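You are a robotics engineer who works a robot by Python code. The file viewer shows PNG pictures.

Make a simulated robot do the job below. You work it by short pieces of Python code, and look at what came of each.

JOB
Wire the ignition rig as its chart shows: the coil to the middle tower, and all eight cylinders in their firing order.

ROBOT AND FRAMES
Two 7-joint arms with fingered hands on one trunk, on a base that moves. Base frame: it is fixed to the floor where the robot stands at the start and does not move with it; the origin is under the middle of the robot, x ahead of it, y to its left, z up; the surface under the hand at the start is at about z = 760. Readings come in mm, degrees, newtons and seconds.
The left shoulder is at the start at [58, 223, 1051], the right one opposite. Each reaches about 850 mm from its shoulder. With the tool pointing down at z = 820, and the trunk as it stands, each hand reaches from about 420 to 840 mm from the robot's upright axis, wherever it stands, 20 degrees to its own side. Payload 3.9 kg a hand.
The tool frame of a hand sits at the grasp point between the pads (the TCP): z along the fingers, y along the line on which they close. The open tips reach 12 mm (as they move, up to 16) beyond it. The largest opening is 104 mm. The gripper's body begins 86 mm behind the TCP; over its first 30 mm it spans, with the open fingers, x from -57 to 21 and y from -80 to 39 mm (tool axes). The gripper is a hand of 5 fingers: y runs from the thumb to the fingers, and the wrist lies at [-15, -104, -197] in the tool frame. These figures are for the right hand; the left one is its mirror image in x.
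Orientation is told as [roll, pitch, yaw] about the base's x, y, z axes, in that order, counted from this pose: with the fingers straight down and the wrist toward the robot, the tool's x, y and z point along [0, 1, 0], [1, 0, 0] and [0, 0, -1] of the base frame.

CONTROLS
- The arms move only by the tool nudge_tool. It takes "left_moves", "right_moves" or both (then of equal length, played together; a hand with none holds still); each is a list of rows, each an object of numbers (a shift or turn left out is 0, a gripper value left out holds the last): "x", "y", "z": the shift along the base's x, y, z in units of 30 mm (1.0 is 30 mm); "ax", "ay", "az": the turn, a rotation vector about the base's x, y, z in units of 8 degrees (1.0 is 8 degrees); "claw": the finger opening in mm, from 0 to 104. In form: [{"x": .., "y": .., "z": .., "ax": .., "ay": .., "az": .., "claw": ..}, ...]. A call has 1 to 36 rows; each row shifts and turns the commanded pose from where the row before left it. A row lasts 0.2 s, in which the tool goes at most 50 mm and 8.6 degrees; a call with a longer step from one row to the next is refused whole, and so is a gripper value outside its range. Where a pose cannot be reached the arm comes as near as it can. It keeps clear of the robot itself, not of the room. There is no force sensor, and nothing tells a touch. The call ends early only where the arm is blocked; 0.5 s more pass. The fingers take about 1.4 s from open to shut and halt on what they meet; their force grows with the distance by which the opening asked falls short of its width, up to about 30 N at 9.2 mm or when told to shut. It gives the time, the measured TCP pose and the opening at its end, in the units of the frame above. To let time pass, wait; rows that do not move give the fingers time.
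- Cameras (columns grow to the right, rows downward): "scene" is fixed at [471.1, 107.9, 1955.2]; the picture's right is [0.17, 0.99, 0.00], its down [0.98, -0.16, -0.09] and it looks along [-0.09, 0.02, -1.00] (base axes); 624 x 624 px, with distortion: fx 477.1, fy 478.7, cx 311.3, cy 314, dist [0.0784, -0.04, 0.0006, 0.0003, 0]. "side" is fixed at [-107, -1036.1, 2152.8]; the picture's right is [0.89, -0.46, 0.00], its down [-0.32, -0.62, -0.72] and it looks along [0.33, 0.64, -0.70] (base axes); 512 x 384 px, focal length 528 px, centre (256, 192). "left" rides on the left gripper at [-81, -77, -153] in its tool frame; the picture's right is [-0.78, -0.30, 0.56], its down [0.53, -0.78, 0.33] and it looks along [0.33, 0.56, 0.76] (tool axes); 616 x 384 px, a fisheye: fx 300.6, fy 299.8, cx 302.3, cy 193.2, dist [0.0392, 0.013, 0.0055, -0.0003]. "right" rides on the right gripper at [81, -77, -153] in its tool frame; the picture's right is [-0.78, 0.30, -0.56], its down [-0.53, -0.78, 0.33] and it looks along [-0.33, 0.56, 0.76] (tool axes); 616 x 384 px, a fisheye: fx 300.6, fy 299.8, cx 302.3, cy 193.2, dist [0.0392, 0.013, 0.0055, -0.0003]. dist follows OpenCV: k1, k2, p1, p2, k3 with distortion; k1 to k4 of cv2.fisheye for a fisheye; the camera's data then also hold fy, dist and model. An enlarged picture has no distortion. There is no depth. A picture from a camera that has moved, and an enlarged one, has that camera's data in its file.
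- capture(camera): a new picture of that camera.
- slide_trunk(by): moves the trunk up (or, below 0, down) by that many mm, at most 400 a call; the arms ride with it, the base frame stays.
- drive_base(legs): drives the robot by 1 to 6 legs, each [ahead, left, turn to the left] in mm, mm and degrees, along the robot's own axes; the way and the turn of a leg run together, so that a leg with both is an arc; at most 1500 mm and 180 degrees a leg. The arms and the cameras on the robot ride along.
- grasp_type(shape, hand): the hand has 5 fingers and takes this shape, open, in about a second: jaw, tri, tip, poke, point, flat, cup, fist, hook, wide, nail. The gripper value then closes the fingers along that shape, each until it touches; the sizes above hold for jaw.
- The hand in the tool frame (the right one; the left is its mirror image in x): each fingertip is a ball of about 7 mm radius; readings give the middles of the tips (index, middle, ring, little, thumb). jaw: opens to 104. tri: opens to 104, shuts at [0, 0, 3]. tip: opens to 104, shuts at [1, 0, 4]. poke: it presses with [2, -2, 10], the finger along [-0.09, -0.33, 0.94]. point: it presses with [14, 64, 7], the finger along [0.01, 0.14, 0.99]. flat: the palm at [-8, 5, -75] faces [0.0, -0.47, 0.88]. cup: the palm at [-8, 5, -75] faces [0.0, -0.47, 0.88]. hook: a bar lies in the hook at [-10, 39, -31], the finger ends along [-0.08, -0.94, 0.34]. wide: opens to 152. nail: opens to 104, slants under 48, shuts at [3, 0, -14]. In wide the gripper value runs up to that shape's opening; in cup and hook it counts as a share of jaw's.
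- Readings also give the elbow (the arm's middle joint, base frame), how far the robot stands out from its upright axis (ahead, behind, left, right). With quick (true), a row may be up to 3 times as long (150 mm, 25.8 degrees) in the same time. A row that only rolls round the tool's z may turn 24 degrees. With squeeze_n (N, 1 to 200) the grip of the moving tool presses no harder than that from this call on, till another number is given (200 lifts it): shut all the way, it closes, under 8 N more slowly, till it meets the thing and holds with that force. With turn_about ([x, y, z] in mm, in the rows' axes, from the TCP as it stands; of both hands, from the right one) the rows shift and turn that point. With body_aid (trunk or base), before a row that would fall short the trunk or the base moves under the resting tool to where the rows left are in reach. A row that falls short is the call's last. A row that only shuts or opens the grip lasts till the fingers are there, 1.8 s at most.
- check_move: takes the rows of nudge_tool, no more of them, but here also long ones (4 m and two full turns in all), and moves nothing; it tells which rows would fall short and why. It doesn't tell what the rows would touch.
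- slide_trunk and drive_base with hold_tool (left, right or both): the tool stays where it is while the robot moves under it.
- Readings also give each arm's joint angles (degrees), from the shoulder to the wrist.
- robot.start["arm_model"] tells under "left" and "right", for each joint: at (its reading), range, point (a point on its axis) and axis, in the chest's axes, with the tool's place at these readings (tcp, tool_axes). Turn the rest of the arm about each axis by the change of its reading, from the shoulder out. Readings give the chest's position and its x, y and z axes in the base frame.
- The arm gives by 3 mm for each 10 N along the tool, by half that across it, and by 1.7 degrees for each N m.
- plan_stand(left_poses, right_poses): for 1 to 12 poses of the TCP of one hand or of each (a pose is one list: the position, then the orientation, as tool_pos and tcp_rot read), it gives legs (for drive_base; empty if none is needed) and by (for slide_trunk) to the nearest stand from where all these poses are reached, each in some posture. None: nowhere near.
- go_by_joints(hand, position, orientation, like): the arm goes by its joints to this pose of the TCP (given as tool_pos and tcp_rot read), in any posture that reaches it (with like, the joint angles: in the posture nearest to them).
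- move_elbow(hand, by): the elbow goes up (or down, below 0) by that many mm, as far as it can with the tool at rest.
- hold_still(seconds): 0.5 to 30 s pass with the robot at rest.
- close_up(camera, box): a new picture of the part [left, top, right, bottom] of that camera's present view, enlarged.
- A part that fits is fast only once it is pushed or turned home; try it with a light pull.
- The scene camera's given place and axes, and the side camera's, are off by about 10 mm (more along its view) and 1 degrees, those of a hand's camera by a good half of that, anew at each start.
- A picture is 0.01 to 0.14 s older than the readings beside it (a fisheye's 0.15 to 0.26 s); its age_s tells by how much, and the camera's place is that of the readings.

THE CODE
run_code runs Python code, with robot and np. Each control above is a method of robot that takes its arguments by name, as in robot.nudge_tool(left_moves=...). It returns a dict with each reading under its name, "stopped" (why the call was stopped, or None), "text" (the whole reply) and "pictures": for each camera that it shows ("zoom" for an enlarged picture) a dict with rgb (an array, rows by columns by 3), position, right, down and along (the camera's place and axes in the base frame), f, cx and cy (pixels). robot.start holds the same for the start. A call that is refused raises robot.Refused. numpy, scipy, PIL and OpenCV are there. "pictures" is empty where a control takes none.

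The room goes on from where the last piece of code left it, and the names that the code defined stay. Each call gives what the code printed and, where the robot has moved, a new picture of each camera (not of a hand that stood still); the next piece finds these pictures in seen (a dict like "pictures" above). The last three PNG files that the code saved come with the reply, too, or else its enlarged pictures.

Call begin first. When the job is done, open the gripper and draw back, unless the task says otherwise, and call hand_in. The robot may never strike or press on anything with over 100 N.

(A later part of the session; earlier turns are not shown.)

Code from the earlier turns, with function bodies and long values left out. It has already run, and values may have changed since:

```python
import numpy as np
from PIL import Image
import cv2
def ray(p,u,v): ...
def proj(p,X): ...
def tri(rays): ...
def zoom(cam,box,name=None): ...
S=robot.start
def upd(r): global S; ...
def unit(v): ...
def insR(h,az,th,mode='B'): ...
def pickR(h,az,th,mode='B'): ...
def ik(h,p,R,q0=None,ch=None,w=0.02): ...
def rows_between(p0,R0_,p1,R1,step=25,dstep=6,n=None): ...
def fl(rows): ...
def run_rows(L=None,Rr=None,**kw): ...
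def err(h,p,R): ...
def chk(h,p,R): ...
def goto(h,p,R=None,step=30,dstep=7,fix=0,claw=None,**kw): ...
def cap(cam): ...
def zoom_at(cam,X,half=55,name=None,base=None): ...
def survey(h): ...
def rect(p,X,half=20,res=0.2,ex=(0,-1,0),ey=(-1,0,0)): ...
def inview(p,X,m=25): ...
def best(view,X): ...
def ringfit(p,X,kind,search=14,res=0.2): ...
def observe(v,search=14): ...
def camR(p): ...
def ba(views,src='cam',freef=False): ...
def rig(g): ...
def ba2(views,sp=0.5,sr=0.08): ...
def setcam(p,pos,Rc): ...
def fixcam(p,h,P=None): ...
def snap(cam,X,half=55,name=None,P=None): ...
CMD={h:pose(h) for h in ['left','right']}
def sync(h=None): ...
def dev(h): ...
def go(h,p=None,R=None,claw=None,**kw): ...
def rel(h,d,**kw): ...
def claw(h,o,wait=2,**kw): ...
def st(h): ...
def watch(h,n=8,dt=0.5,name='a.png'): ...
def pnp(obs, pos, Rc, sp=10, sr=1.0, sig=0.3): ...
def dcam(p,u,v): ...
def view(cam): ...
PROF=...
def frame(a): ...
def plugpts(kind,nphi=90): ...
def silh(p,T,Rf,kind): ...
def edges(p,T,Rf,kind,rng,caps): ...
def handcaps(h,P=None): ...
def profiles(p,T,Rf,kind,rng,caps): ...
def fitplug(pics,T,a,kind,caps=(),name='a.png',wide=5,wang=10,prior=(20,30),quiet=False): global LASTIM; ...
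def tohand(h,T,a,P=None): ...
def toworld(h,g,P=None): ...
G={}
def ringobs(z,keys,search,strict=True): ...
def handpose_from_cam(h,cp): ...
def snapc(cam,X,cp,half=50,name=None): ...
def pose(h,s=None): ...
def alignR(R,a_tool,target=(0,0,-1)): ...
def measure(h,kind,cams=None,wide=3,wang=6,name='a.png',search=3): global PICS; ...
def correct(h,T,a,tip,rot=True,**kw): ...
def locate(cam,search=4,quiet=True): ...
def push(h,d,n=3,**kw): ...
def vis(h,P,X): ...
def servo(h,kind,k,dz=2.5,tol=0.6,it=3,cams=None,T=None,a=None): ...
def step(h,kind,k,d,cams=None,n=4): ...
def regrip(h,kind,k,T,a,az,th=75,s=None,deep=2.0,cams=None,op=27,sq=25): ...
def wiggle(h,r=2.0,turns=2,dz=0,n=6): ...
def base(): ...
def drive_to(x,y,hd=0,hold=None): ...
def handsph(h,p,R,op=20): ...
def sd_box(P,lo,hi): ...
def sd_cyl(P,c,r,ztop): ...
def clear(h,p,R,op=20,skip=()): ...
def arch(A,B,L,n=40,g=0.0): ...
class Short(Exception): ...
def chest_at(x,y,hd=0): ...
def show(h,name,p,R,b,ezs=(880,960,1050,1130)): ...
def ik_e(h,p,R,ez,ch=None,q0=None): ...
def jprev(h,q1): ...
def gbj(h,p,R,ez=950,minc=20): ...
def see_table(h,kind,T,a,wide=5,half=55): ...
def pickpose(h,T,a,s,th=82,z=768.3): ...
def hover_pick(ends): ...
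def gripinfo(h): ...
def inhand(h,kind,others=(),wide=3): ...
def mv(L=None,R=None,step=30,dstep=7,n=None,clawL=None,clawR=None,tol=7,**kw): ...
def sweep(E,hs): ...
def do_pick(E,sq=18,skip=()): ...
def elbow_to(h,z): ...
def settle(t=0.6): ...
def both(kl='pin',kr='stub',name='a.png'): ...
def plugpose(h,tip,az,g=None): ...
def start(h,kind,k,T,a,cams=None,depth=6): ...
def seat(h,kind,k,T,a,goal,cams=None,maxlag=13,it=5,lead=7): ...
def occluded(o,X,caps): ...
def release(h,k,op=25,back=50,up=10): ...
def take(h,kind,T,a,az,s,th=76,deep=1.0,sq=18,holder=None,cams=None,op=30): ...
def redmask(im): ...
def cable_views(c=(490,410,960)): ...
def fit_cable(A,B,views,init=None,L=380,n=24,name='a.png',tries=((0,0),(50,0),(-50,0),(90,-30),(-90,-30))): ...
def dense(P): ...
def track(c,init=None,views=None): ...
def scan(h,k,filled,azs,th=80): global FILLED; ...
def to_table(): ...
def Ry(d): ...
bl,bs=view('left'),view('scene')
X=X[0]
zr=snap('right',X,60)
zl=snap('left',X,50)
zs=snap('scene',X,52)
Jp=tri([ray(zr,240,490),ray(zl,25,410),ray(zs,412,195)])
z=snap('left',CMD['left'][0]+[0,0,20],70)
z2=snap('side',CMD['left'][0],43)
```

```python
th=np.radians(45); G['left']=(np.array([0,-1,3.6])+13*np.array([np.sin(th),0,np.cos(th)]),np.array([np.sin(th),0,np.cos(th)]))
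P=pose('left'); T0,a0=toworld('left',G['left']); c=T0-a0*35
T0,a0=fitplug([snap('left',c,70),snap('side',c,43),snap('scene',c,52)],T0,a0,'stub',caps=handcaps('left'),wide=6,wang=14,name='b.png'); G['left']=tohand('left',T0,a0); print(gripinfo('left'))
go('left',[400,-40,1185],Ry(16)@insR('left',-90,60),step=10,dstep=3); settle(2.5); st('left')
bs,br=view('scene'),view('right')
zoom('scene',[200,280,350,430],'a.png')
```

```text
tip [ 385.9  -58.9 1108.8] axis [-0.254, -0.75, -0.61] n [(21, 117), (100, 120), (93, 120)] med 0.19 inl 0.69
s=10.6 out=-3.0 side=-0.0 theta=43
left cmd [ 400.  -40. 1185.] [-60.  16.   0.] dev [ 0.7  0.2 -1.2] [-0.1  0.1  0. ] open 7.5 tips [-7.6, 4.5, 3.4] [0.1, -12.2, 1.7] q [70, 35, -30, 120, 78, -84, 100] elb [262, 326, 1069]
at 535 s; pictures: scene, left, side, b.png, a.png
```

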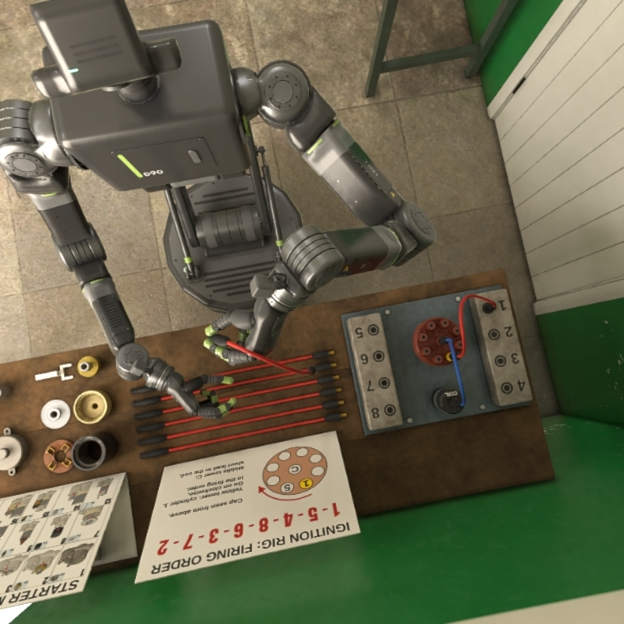

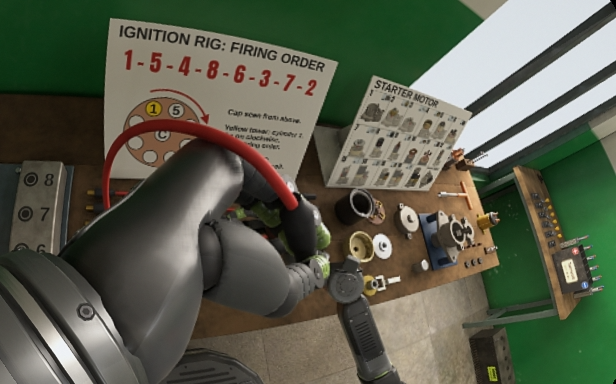

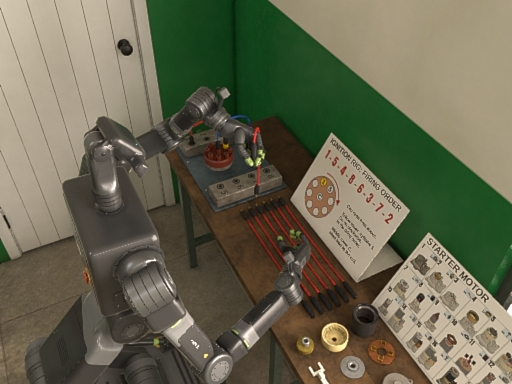

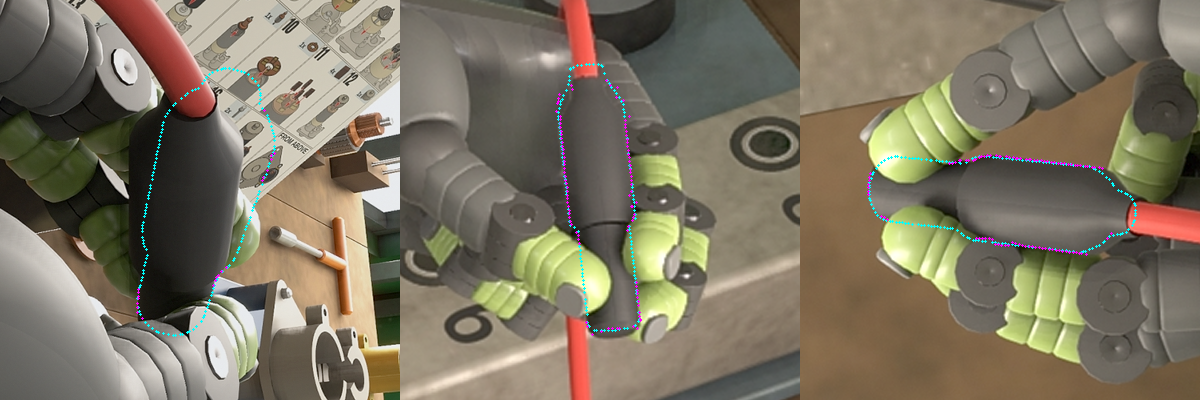

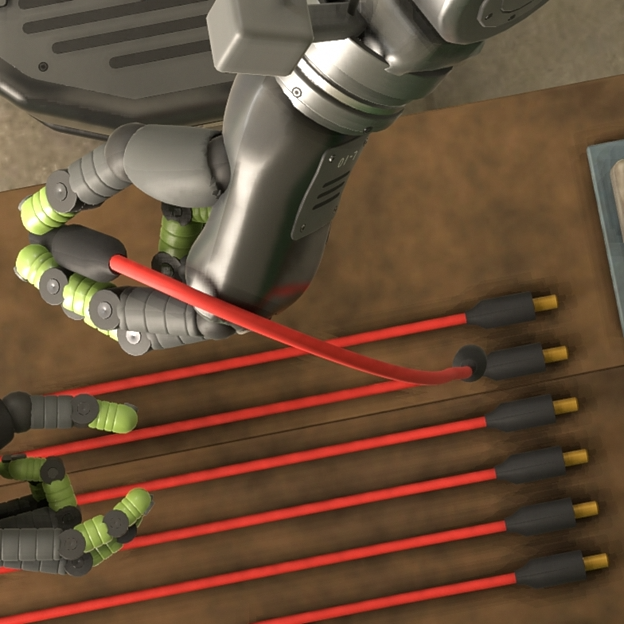

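```python
import inspect
st('left');st('right')
```

```text
left cmd [ 400.  -40. 1185.] [-60.  16.   0.] dev [ 0.7  0.2 -1.2] [-0.1  0.1  0. ] open 7.5 tips [-7.6, 4.5, 3.4] [0.1, -12.2, 1.7] q [70, 35, -30, 120, 78, -84, 100] elb [262, 326, 1069]
right cmd [496.4 -81.9 860.7] [80.  0.  0.] dev [ 0.   0.7 -0.2] [ 0.2  0.3 -0.2] open 28.3 tips [8.7, 22.3, 4.2] [0.6, -23.5, 2.8] q [18, 13, -18, 89, 82, -38, 20] elb [104, -366, 853]
at 535 s; pictures: none, as the robot has not moved
```

```python
pr=view('right'); ps=view('side'); pc=view('scene')
Image.fromarray(pr['rgb']).save('r.png'); Image.fromarray(ps['rgb']).save('s.png'); Image.fromarray(pc['rgb']).save('c.png')
print(PROF)
```

```text
{'pin': {'tip': [(0, 3.2), (0.8, 4.0), (15, 4.0)], 'boot': [(15, 8.6), (45, 8.6), (47.5, 7.6), (50.5, 5.7), (53, 4.7), (56, 4.2)], 'L': 15}, 'stub': {'tip': [(0, 5.6), (1.2, 6.75), (28, 6.75)], 'boot': [(28, 8.6), (58, 8.6), (60.5, 7.6), (63.5, 5.7), (66, 4.7), (69, 4.2)], 'L': 28}}
at 538 s; pictures: r.png, s.png, c.png
```

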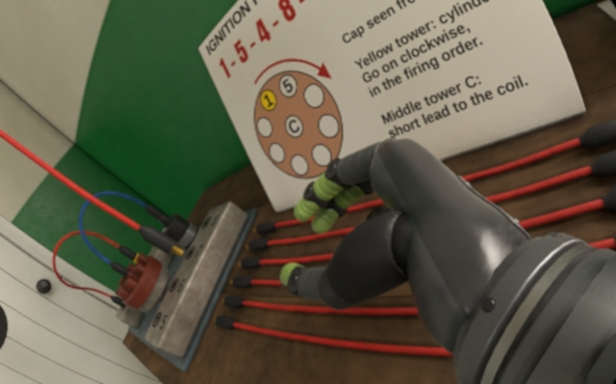

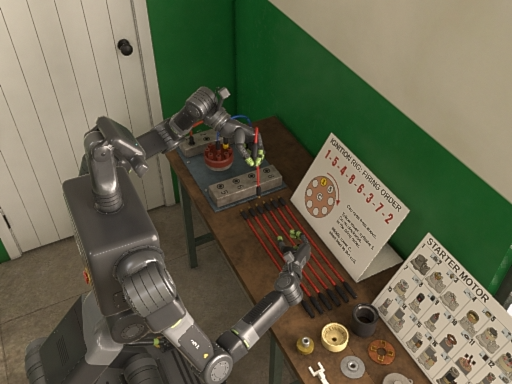

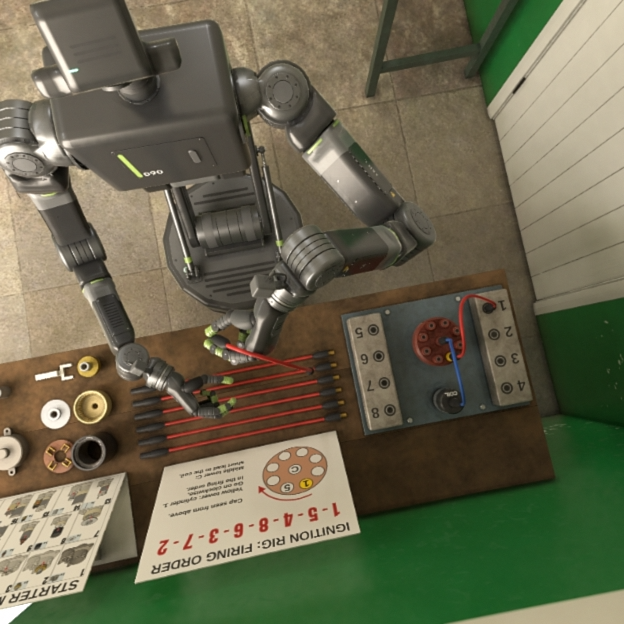

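```python
print(tri([ray(pr,184,254),ray(ps,258,196)]))
print(tri([ray(pr,184,254),ray(pc,311,371)]))
print(tri([ray(pr,141,230),ray(pc,311,371)]))
```

```text
(array([497. , 117.6, 869.8]), [1.72, 1.72])
(array([491. , 107. , 873.7]), [4.76, 4.76])
(array([488.5, 107.3, 929.8]), [2.93, 2.93])
at 538 s; pictures: none, as the robot has not moved
```

```python
T=np.array([496,116,870.]); a=unit([0.03,0.03,-1])
R=insR('right',90,80); p=T-a*32-R@np.array([0,-1,2.6])
go('right',p+[0,-80,0],R,claw=30,step=20); settle(1.0)
c=T-a*27
T,a=fitplug([snap('right',c,60),snap('side',c,50)],T,a,'pin',caps=handcaps('right'),wide=10,wang=10,name='a.png')
st('right')
```

```text
tip [495.   90.6 887.5] axis [0.047, 0.036, -0.998] n [(69, 150), (190, 198)] med 0.13 inl 0.9
right cmd [496.   32.5 902.4] [80.  0.  0.] dev [ 0.2 -1.8 -1.5] [ 0.2  0.3 -0.2] open 28.4 tips [8.7, 22.3, 4.2] [0.6, -23.5, 2.8] q [26, 9, -36, 90, 57, -27, 49] elb [146, -336, 864]
at 544 s; pictures: scene, right, side, a.png
```

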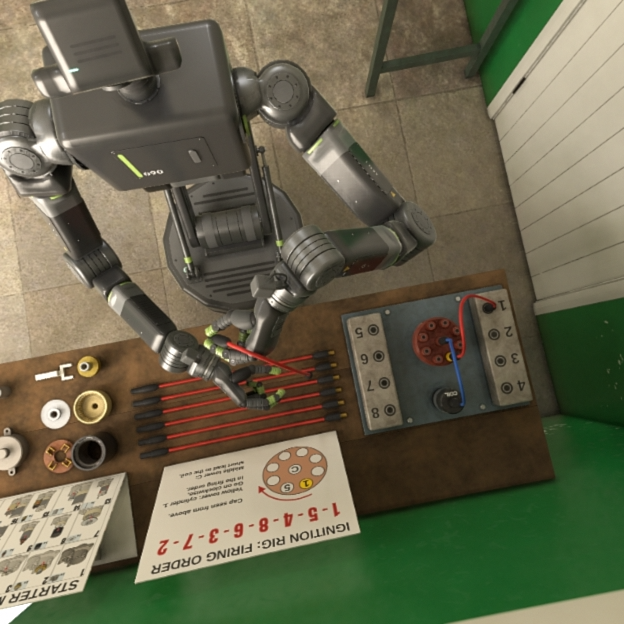

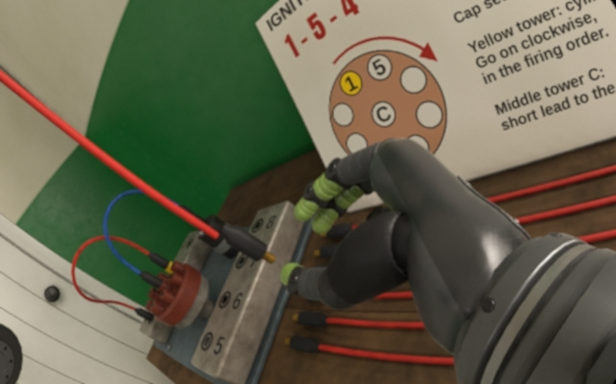

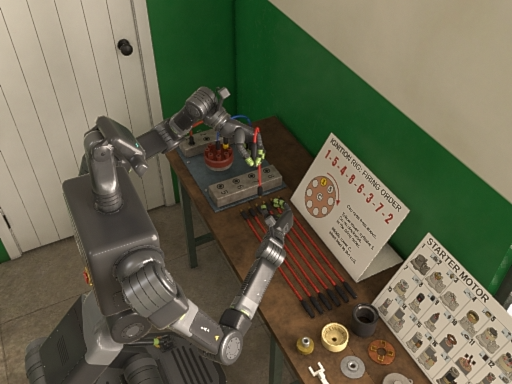

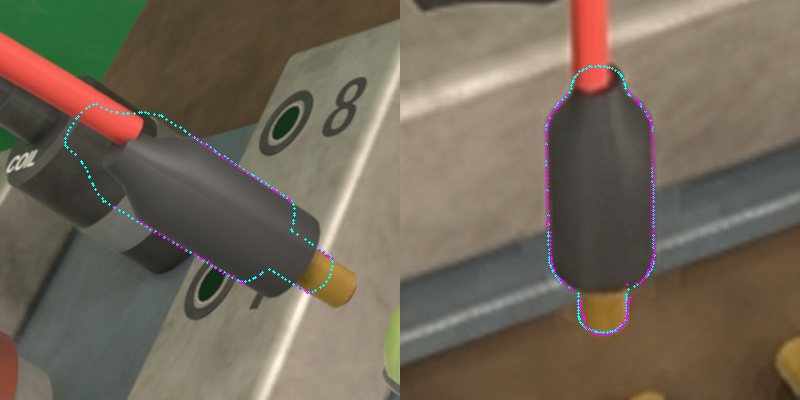

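```python
pr=view('right'); 
r1=ray(pr,274.5,260); ps=view('side'); u=proj(ps,T)[0]; r2=ray(ps,*u)
T0,e=tri([r1,r2]); print(T0,e)
c=T0-a*27
T,a=fitplug([snap('right',c,60),snap('side',c,50)],T0,a,'pin',caps=handcaps('right'),wide=3,wang=5,name='a.png')
```

```text
[505.3 107.3 868.6] [1.33, 1.33]
tip [504.9 106.1 876.6] axis [0.088, 0.251, -0.964] n [(42, 150), (47, 167)] med 0.1 inl 0.6
at 545 s; pictures: a.png
```

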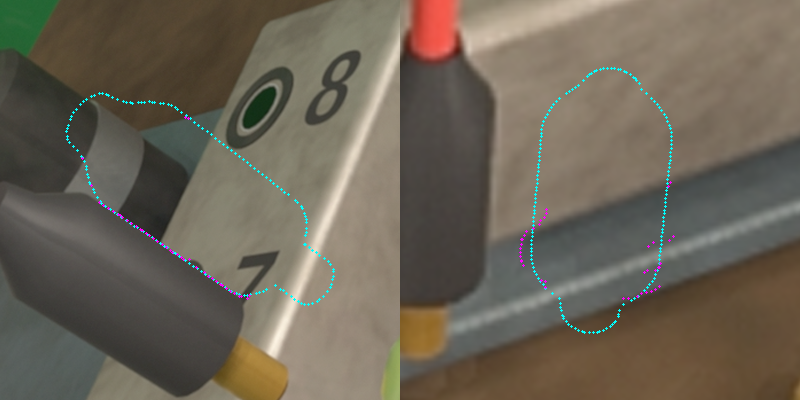

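```python
settle(20)
ims=[]
for i in range(6):
    z=snap('side',np.array([497,105,905.]),70); ims.append(cv2.resize(np.asarray(z['rgb']),(200,200))); 
ims2=[]
for i in range(6):
    z=snap('right',np.array([497,105,905.]),70); ims2.append(cv2.resize(np.asarray(z['rgb']),(200,200))); 
Image.fromarray(np.vstack([np.hstack(ims),np.hstack(ims2)])).save('a.png')
```

```text
at 565 s; pictures: scene, side, a.png
```

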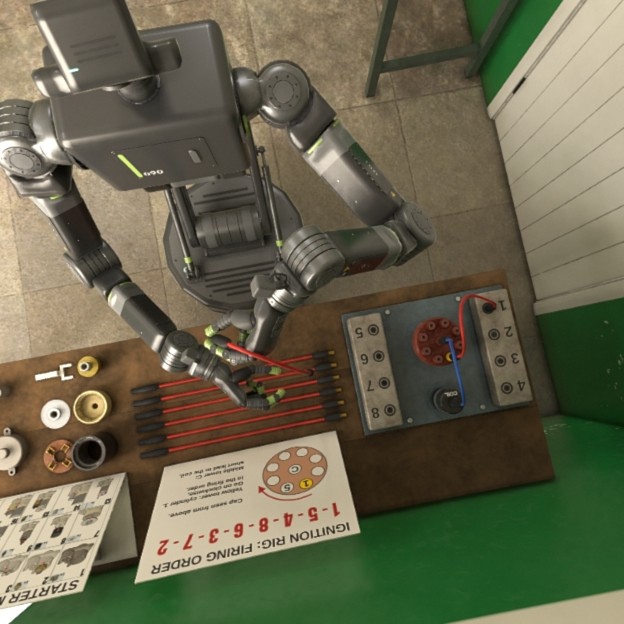

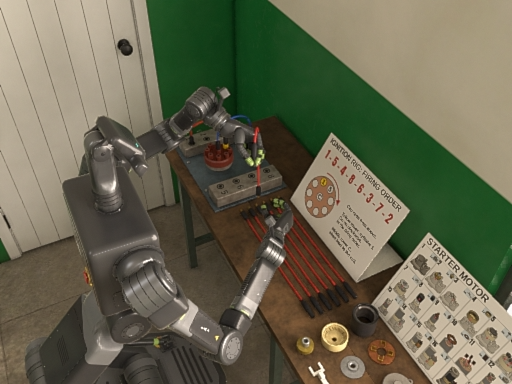

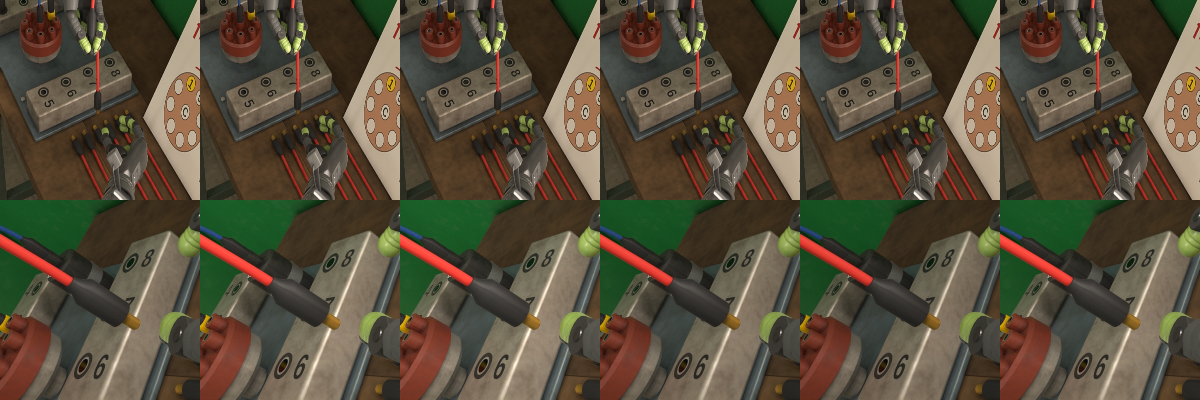

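```python
T=np.array([493,102,875.]); a=unit([0.03,0.03,-1]); ims=[]
for i in range(3):
    c=T-a*27
    T,a=fitplug([snap('right',c,60),snap('side',c,43)],T,a,'pin',caps=handcaps('right'),wide=7,wang=6,name=None); ims.append(LASTIM); settle(0.5)
Image.fromarray(np.vstack(ims[-2:])).save('a.png')
```

```text
tip [490.7 106.9 875.7] axis [0.018, 0.027, -0.999] n [(125, 155), (149, 155)] med 0.14 inl 0.8
tip [489.6  99.1 879.5] axis [0.045, 0.103, -0.994] n [(138, 153), (117, 145)] med 0.15 inl 0.82
tip [492.5 107.5 874.4] axis [0.013, 0.016, -1.0] n [(124, 153), (149, 155)] med 0.13 inl 0.9
at 566 s; pictures: scene, side, a.png
```

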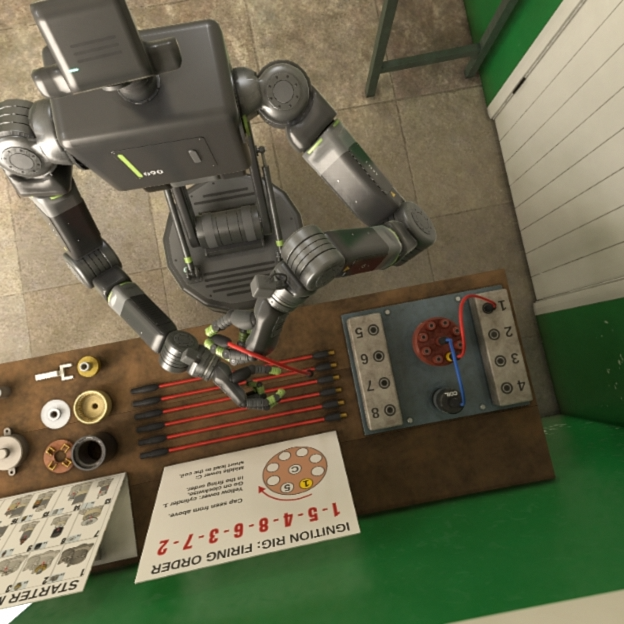

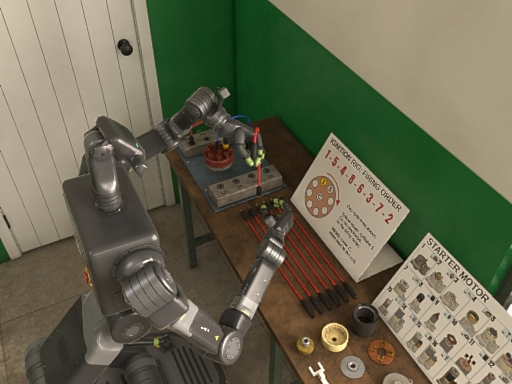

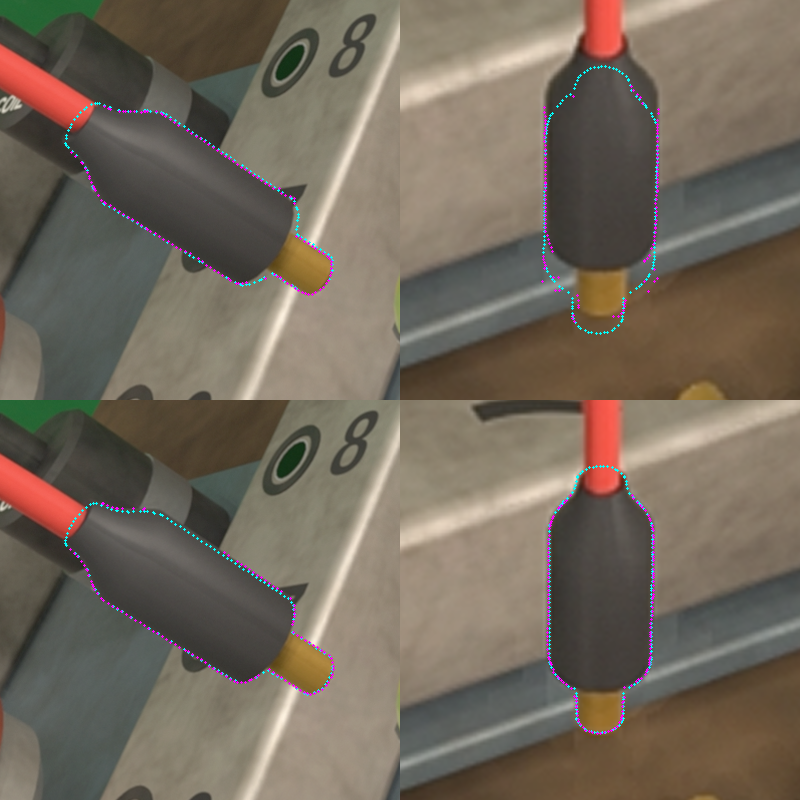

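```python
settle(30); settle(15)
T=np.array([491,105,876.]); a=unit([0.02,0.03,-1])
for i in range(3):
    c=T-a*27
    T,a=fitplug([snap('right',c,60),snap('side',c,43)],T,a,'pin',caps=handcaps('right'),wide=6,wang=6,name=None); settle(0.5)
T,a=take('right','pin',T,a,90,32,th=80,deep=1.5,sq=20,cams=['right','side'])
settle(); inhand('right','pin',['side']); Image.fromarray(LASTIM).save('b.png'); st('right')
```

```text
tip [491.4 103.7 876.5] axis [0.011, 0.019, -1.0] n [(151, 155), (151, 155)] med 0.12 inl 0.78
tip [491.4 103.7 876.6] axis [0.011, 0.019, -1.0] n [(151, 155), (150, 155)] med 0.12 inl 0.79
tip [497.6 107.9 873.5] axis [0.018, 0.021, -1.0] n [(103, 151), (148, 155)] med 0.06 inl 0.94
  plug [496.3 106.5 875. ] [0.025, 0.023, -0.999] s=30.3 out=37.2 side=-1.0 theta=80
  plug [490.9 113.2 877.7] [0.038, 0.081, -0.996] s=28.8 out=4.2 side=-7.5 theta=77
Traceback (most recent call last):
  File "code97", line 7, in <module>
    T,a=take('right','pin',T,a,90,32,th=80,deep=1.5,sq=20,cams=['right','side'])
        ~~~~^^^^^^^^^^^^^^^^^^^^^^^^^^^^^^^^^^^^^^^^^^^^^^^^^^^^^^^^^^^^^^^^^^^^
  File "code71", line 15, in take
    if np.linalg.norm(e)>7: Image.fromarray(np.vstack(ims)).save('a.png'); raise Short('plug not between the fingers')
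                                                                           ^^^^^^^^^^^^^^^^^^^^^^^^^^^^^^^^^^^^^^^^^^^
Short: plug not between the fingers
at 618 s; pictures: scene, right, side, a.png
```

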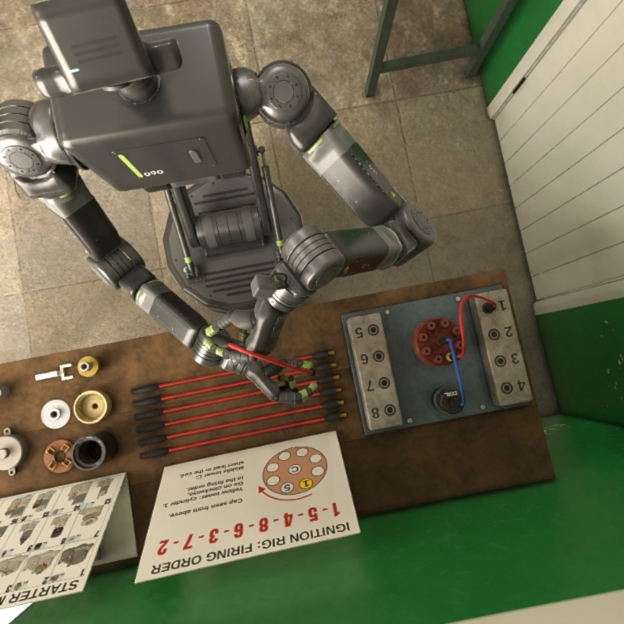

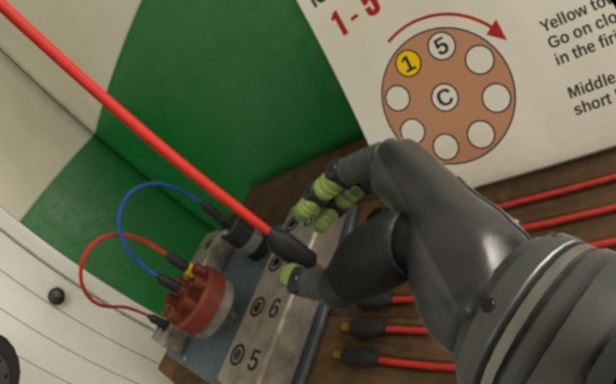

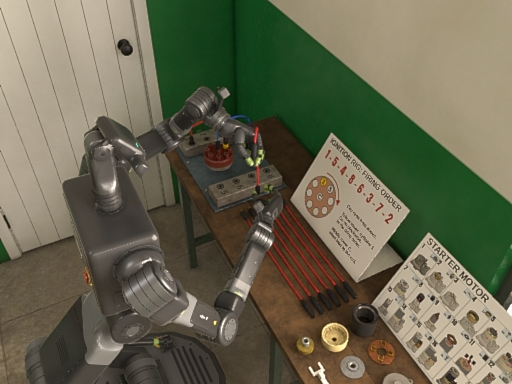

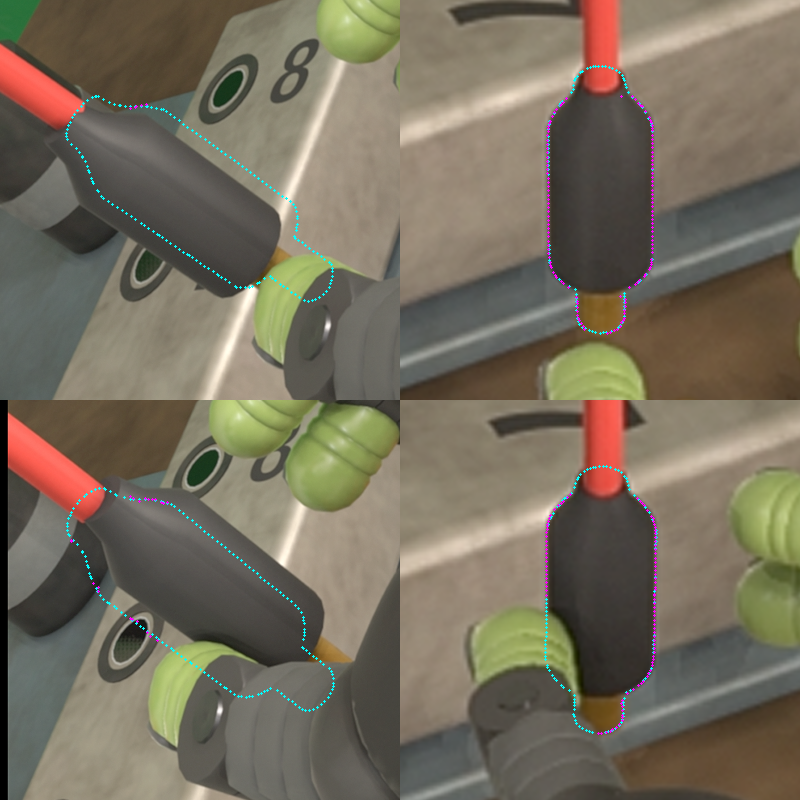

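```python
settle(3)
T=np.array([491.4,103.7,876.5]); a=unit([0.01,0.02,-1]); c=T-a*27
T,a=fitplug([snap('right',c,60),snap('side',c,43)],T,a,'pin',caps=handcaps('right'),wide=3,wang=3,name='a.png')
G['right']=tohand('right',T,a); print(gripinfo('right')); st('right')
```

```text
tip [493.2 106.  879.4] axis [0.062, 0.085, -0.994] n [(93, 94), (74, 123)] med 0.09 inl 0.73
s=26.4 out=-2.9 side=-5.8 theta=76
right cmd [496.8 103.7 907.9] [81.3 -1.5 -0. ] dev [ 1.5 -0.6 -1. ] [-0.1  0.1  0. ] open 28.4 tips [8.7, 22.3, 4.2] [0.6, -23.5, 2.8] q [29, 0, -39, 83, 48, -23, 52] elb [160, -284, 871]
at 623 s; pictures: scene, side, a.png
```

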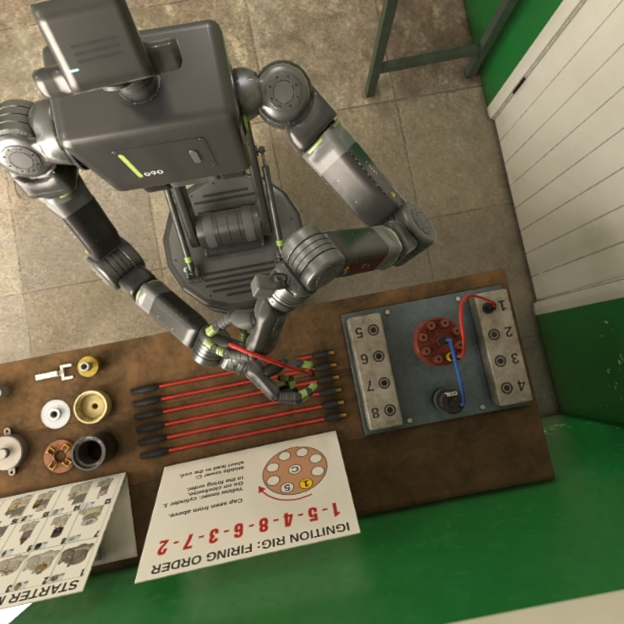

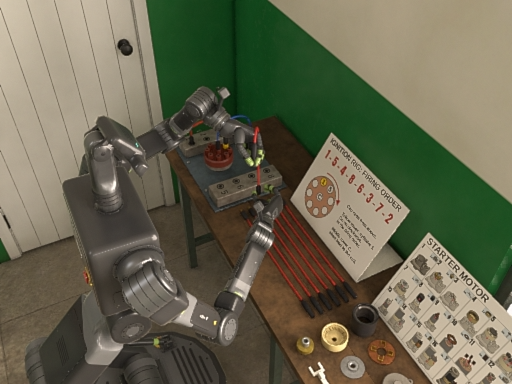

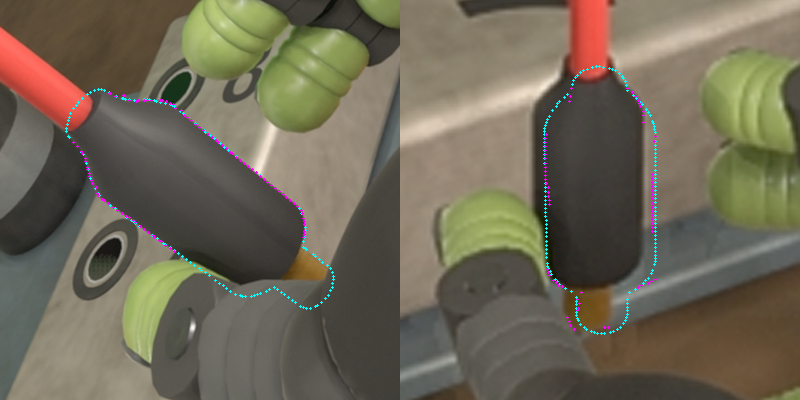

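```python
rel('right',[-5.5,-1.5,3],n=3); settle(1)
G['right']=tohand('right',np.array([492,104.5,877.5]),unit([0.02,0.04,-1]))
print(gripinfo('right'))
claw('right',0,squeeze_n=20,wait=1); settle()
inhand('right','pin',['side'],wide=4); Image.fromarray(LASTIM).save('a.png'); st('right')
```

```text
s=32.1 out=-1.6 side=0.8 theta=79
right opening 0.0 [8.2, 5.0, 3.2] [0.8, -0.1, 0.7]
  in hand right [-28.3  -4.9  10.9] [-0.966, -0.01, 0.258] s=29.3 out=-0.2 side=-3.6 theta=75
right cmd [491.3 102.2 910.9] [81.3 -1.5 -0. ] dev [ 0.2 -0.9 -0.7] [-0.1  0.2  0. ] open 0.0 tips [8.2, 5.0, 3.2] [0.3, -1.2, 0.7] q [28, 0, -39, 85, 47, -24, 53] elb [153, -282, 868]
at 628 s; pictures: scene, right, side, a.png
```

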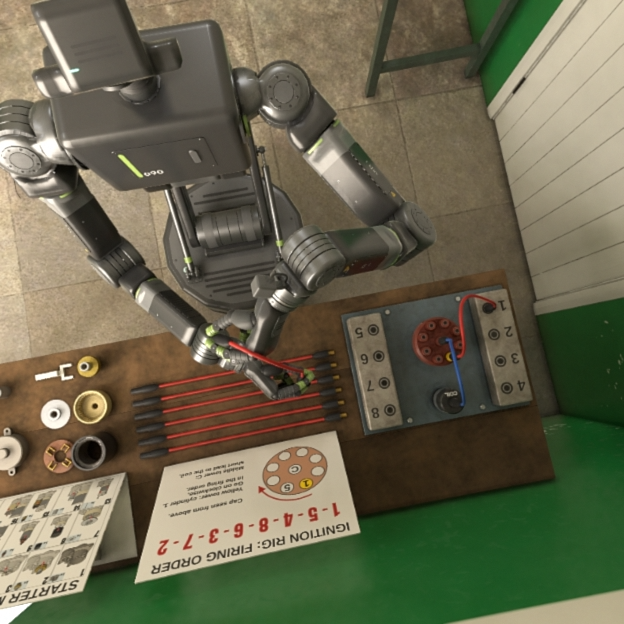

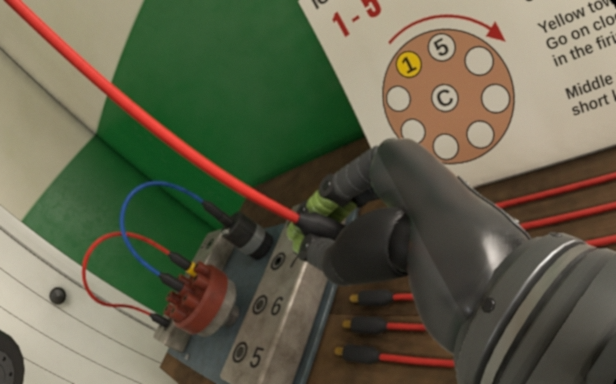

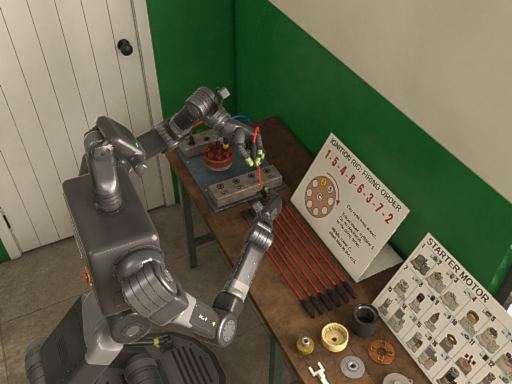

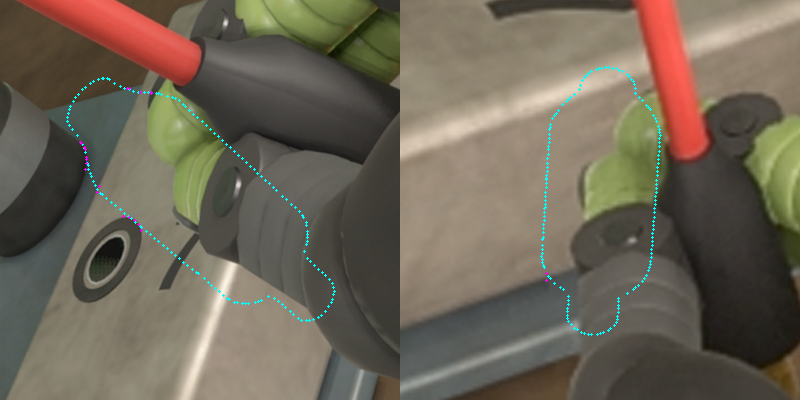

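```python
rows=[{'claw':float(o)} for o in (4,8,12,16,20,24,27,30)]+[{'x':0.}]*2
upd(robot.nudge_tool(right_moves=rows)); settle(20)
T=np.array([492,103,877.]); a=unit([0.01,0.02,-1]); ims=[]
for i in range(3):
    c=T-a*27
    T,a=fitplug([snap('right',c,60),snap('side',c,43)],T,a,'pin',caps=handcaps('right'),wide=4,wang=4,name=None); ims.append(LASTIM); G['right']=tohand('right',T,a); print(gripinfo('right')); settle(0.7)
Image.fromarray(np.vstack(ims)).save('a.png')
```

```text
tip [495.  109.9 872.8] axis [0.014, 0.019, -1.0] n [(61, 105), (146, 155)] med 0.14 inl 0.93
s=36.9 out=4.3 side=3.9 theta=80
tip [496.1 111.6 870.9] axis [0.017, 0.026, -1.0] n [(50, 111), (148, 154)] med 0.06 inl 0.92
s=39.0 out=5.7 side=4.9 theta=80
tip [496.3 111.9 870.5] axis [0.018, 0.024, -1.0] n [(48, 109), (148, 154)] med 0.07 inl 0.93
s=39.3 out=6.0 side=5.1 theta=80
at 654 s; pictures: scene, right, side, a.png
```

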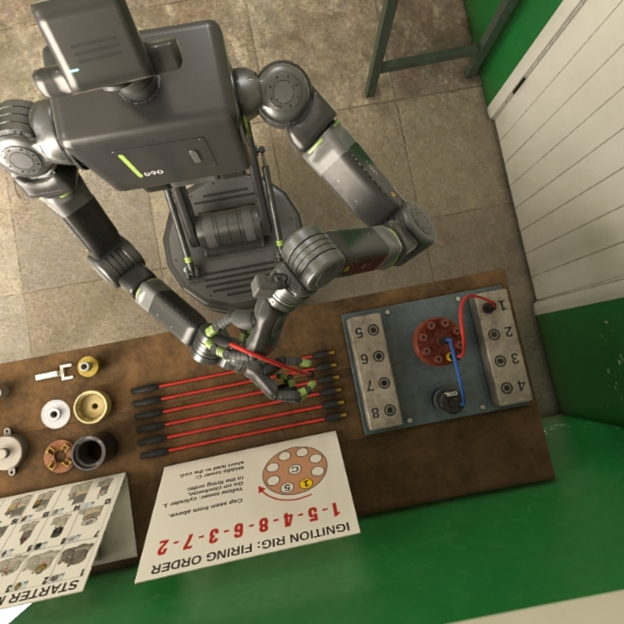

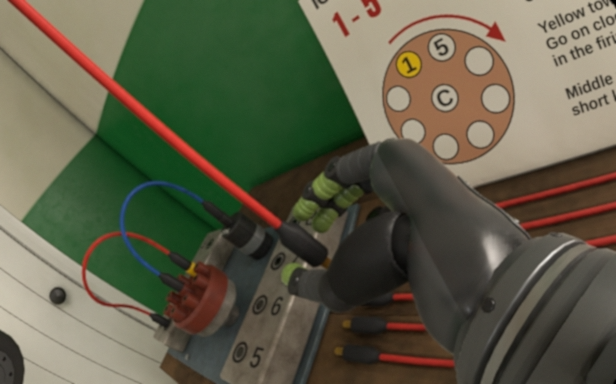

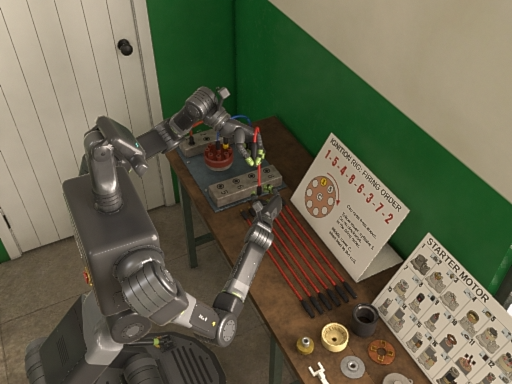

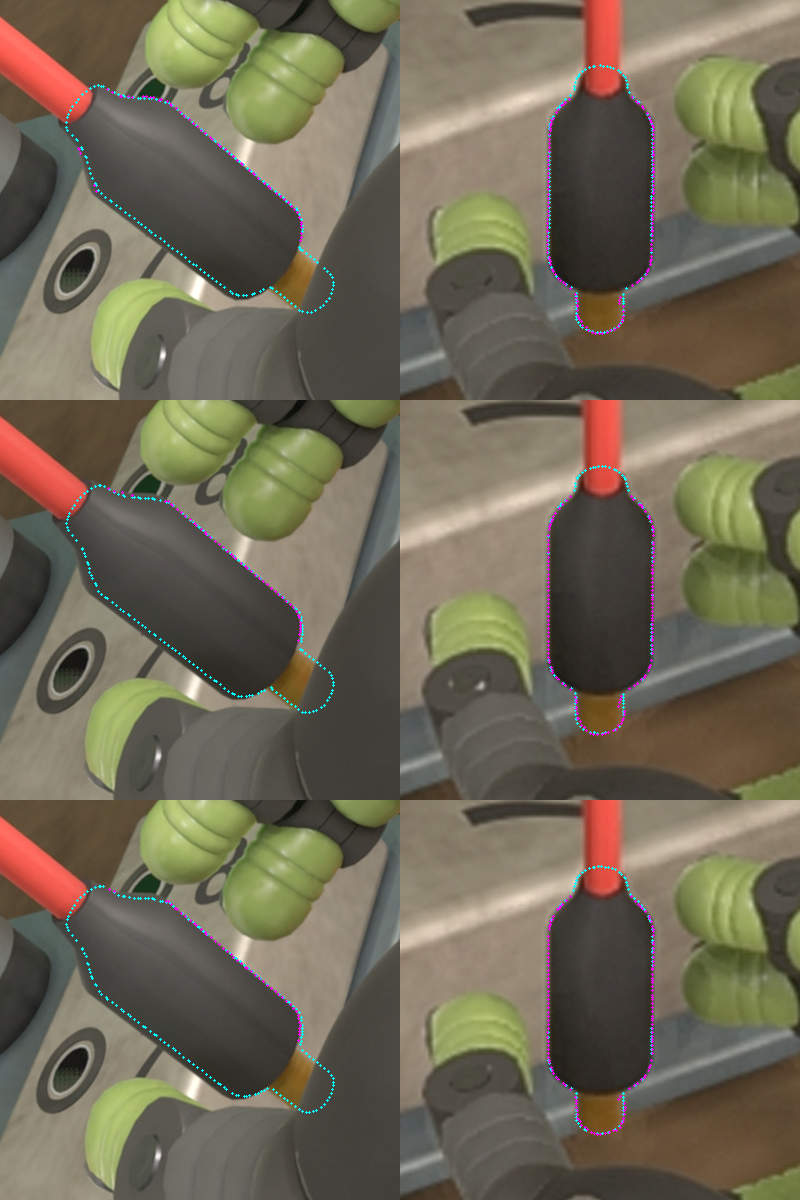

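```python
T=np.array([492,103,877.]); a=unit([0.01,0.02,-1]); c=T-a*27
zs=snap('scene',c,30); zr=snap('right',c,60)
T1,a1=fitplug([zr],T,a,'pin',caps=handcaps('right'),wide=4,wang=3,name=None); i1=LASTIM
G['right']=tohand('right',T1,a1); print(gripinfo('right'))
im=np.asarray(zs['rgb']).copy(); p,R=pose('right')
for t in np.array(S['right_fingertips'],float):
    u=proj(zs,p+R@t)[0]; cv2.circle(im,(int(u[0]),int(u[1])),3,(0,0,255),-1)
for s_ in (0,15,45):
    u=proj(zs,T1-a1*s_)[0]; cv2.circle(im,(int(u[0]),int(u[1])),3,(0,255,255),-1)
print(im.shape)
Image.fromarray(np.clip(255*(im/255.)**0.7,0,255).astype(np.uint8)).save('b.png'); Image.fromarray(i1).save('a.png')
```

```text
tip [491.7 105.4 878.3] axis [0.054, 0.094, -0.994] n [(102, 104)] med 0.05 inl 1.0
s=31.3 out=-2.4 side=-0.5 theta=76
(624, 624, 3)
at 654 s; pictures: b.png, a.png
```

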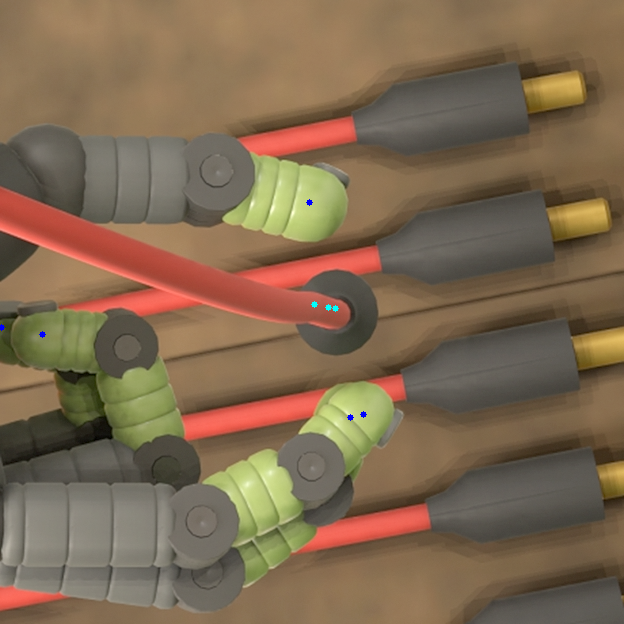

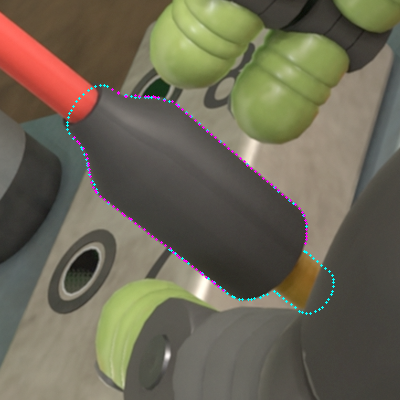

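```python
upd(robot.nudge_tool(right_moves=[{'claw':24.},{'x':0.},{'claw':20.},{'x':0.},{'x':0.}]))
settle(1.0)
zs=snap('scene',c,20); i1=cv2.resize(np.asarray(zs['rgb']),(400,400))
upd(robot.nudge_tool(right_moves=[{'claw':16.5},{'x':0.},{'x':0.}],squeeze_n=5)); settle(0.6)
zs=snap('scene',c,20); i2=cv2.resize(np.asarray(zs['rgb']),(400,400)); st('right')
Image.fromarray(np.clip(255*(np.hstack([i1,i2])/255.)**0.7,0,255).astype(np.uint8)).save('a.png')
```

```text
right cmd [491.3 102.2 910.9] [81.3 -1.5 -0. ] dev [ 0.2 -0.9 -0.7] [-0.1  0.2  0. ] open 15.2 tips [9.6, 14.5, 4.1] [0.1, -15.7, 2.7] q [28, 0, -39, 85, 47, -24, 53] elb [153, -282, 868]
at 659 s; pictures: scene, right, side, a.png
```

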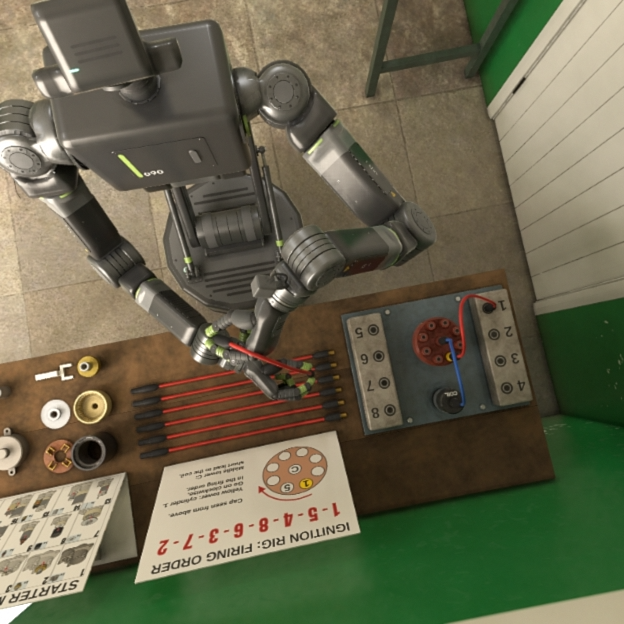

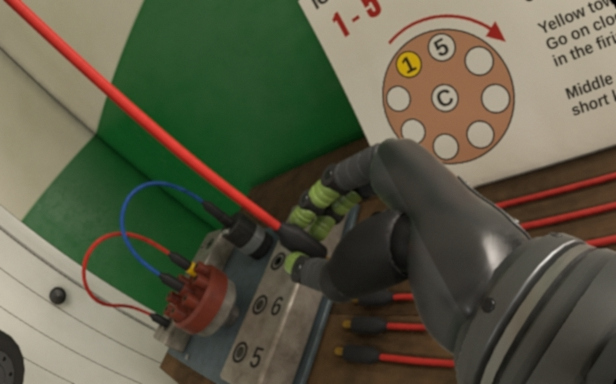

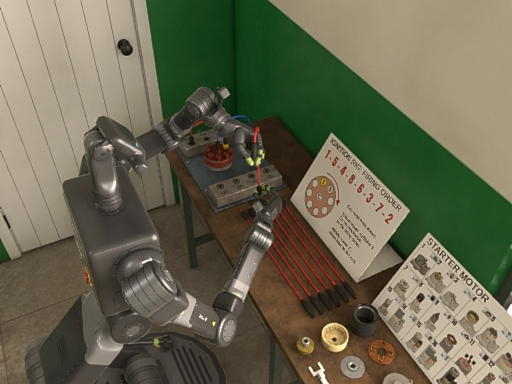

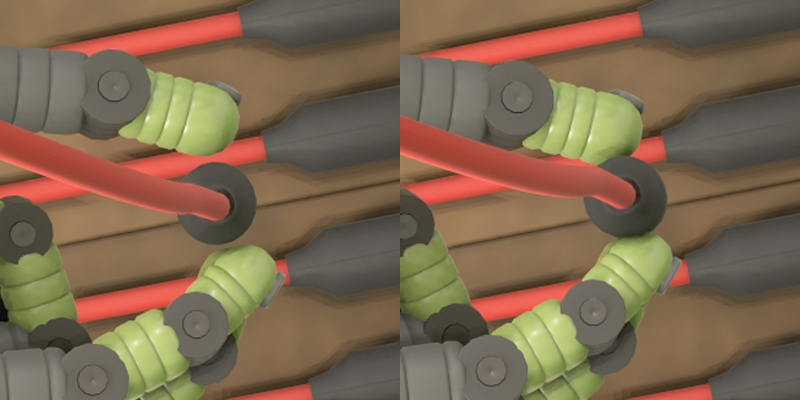

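```python
def top(c,half=20):
    zs=snap('scene',c,half); return np.clip(255*(cv2.resize(np.asarray(zs['rgb']),(400,400))/255.)**0.7,0,255).astype(np.uint8)
claw('right',0,squeeze_n=5,wait=2); settle(0.5); i1=top(c)
if S['right_opening']>8:
    claw('right',0,squeeze_n=12,wait=2); settle(0.5)
    claw('right',0,squeeze_n=20,wait=2); settle(0.5)
i2=top(c)
G['right']=tohand('right',np.array([491.5,105.5,878]),unit([0.02,0.02,-1]))
inhand('right','pin',[],wide=3); st('right'); st('left')
Image.fromarray(np.hstack([i1,i2,LASTIM])).save('a.png')
```

```text
right opening 13.1 [9.6, 14.5, 4.1] [-0.4, -14.5, 2.8]
right opening 13.0 [8.2, 13.0, 3.9] [-0.5, -13.6, 3.1]
right opening 11.0 [9.2, 11.6, 4.0] [-0.5, -13.6, 3.1]
  in hand right [-30.9   0.5   9.8] [-0.967, 0.06, 0.247] s=31.5 out=-1.7 side=-0.4 theta=76
right cmd [491.3 102.2 910.9] [81.3 -1.5 -0. ] dev [ 0.2 -0.9 -0.7] [-0.1  0.2  0. ] open 10.9 tips [9.2, 11.6, 4.0] [-0.5, -13.6, 3.1] q [28, 0, -39, 85, 47, -24, 53] elb [153, -282, 868]
left cmd [ 400.  -40. 1185.] [-60.  16.   0.] dev [ 0.9  0.4 -1.8] [-0.2  0.1  0.1] open 7.4 tips [-8.0, 4.0, 2.9] [1.2, -12.1, 2.3] q [70, 35, -30, 120, 78, -84, 100] elb [261, 327, 1069]
at 662 s; pictures: scene, right, side, a.png
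```

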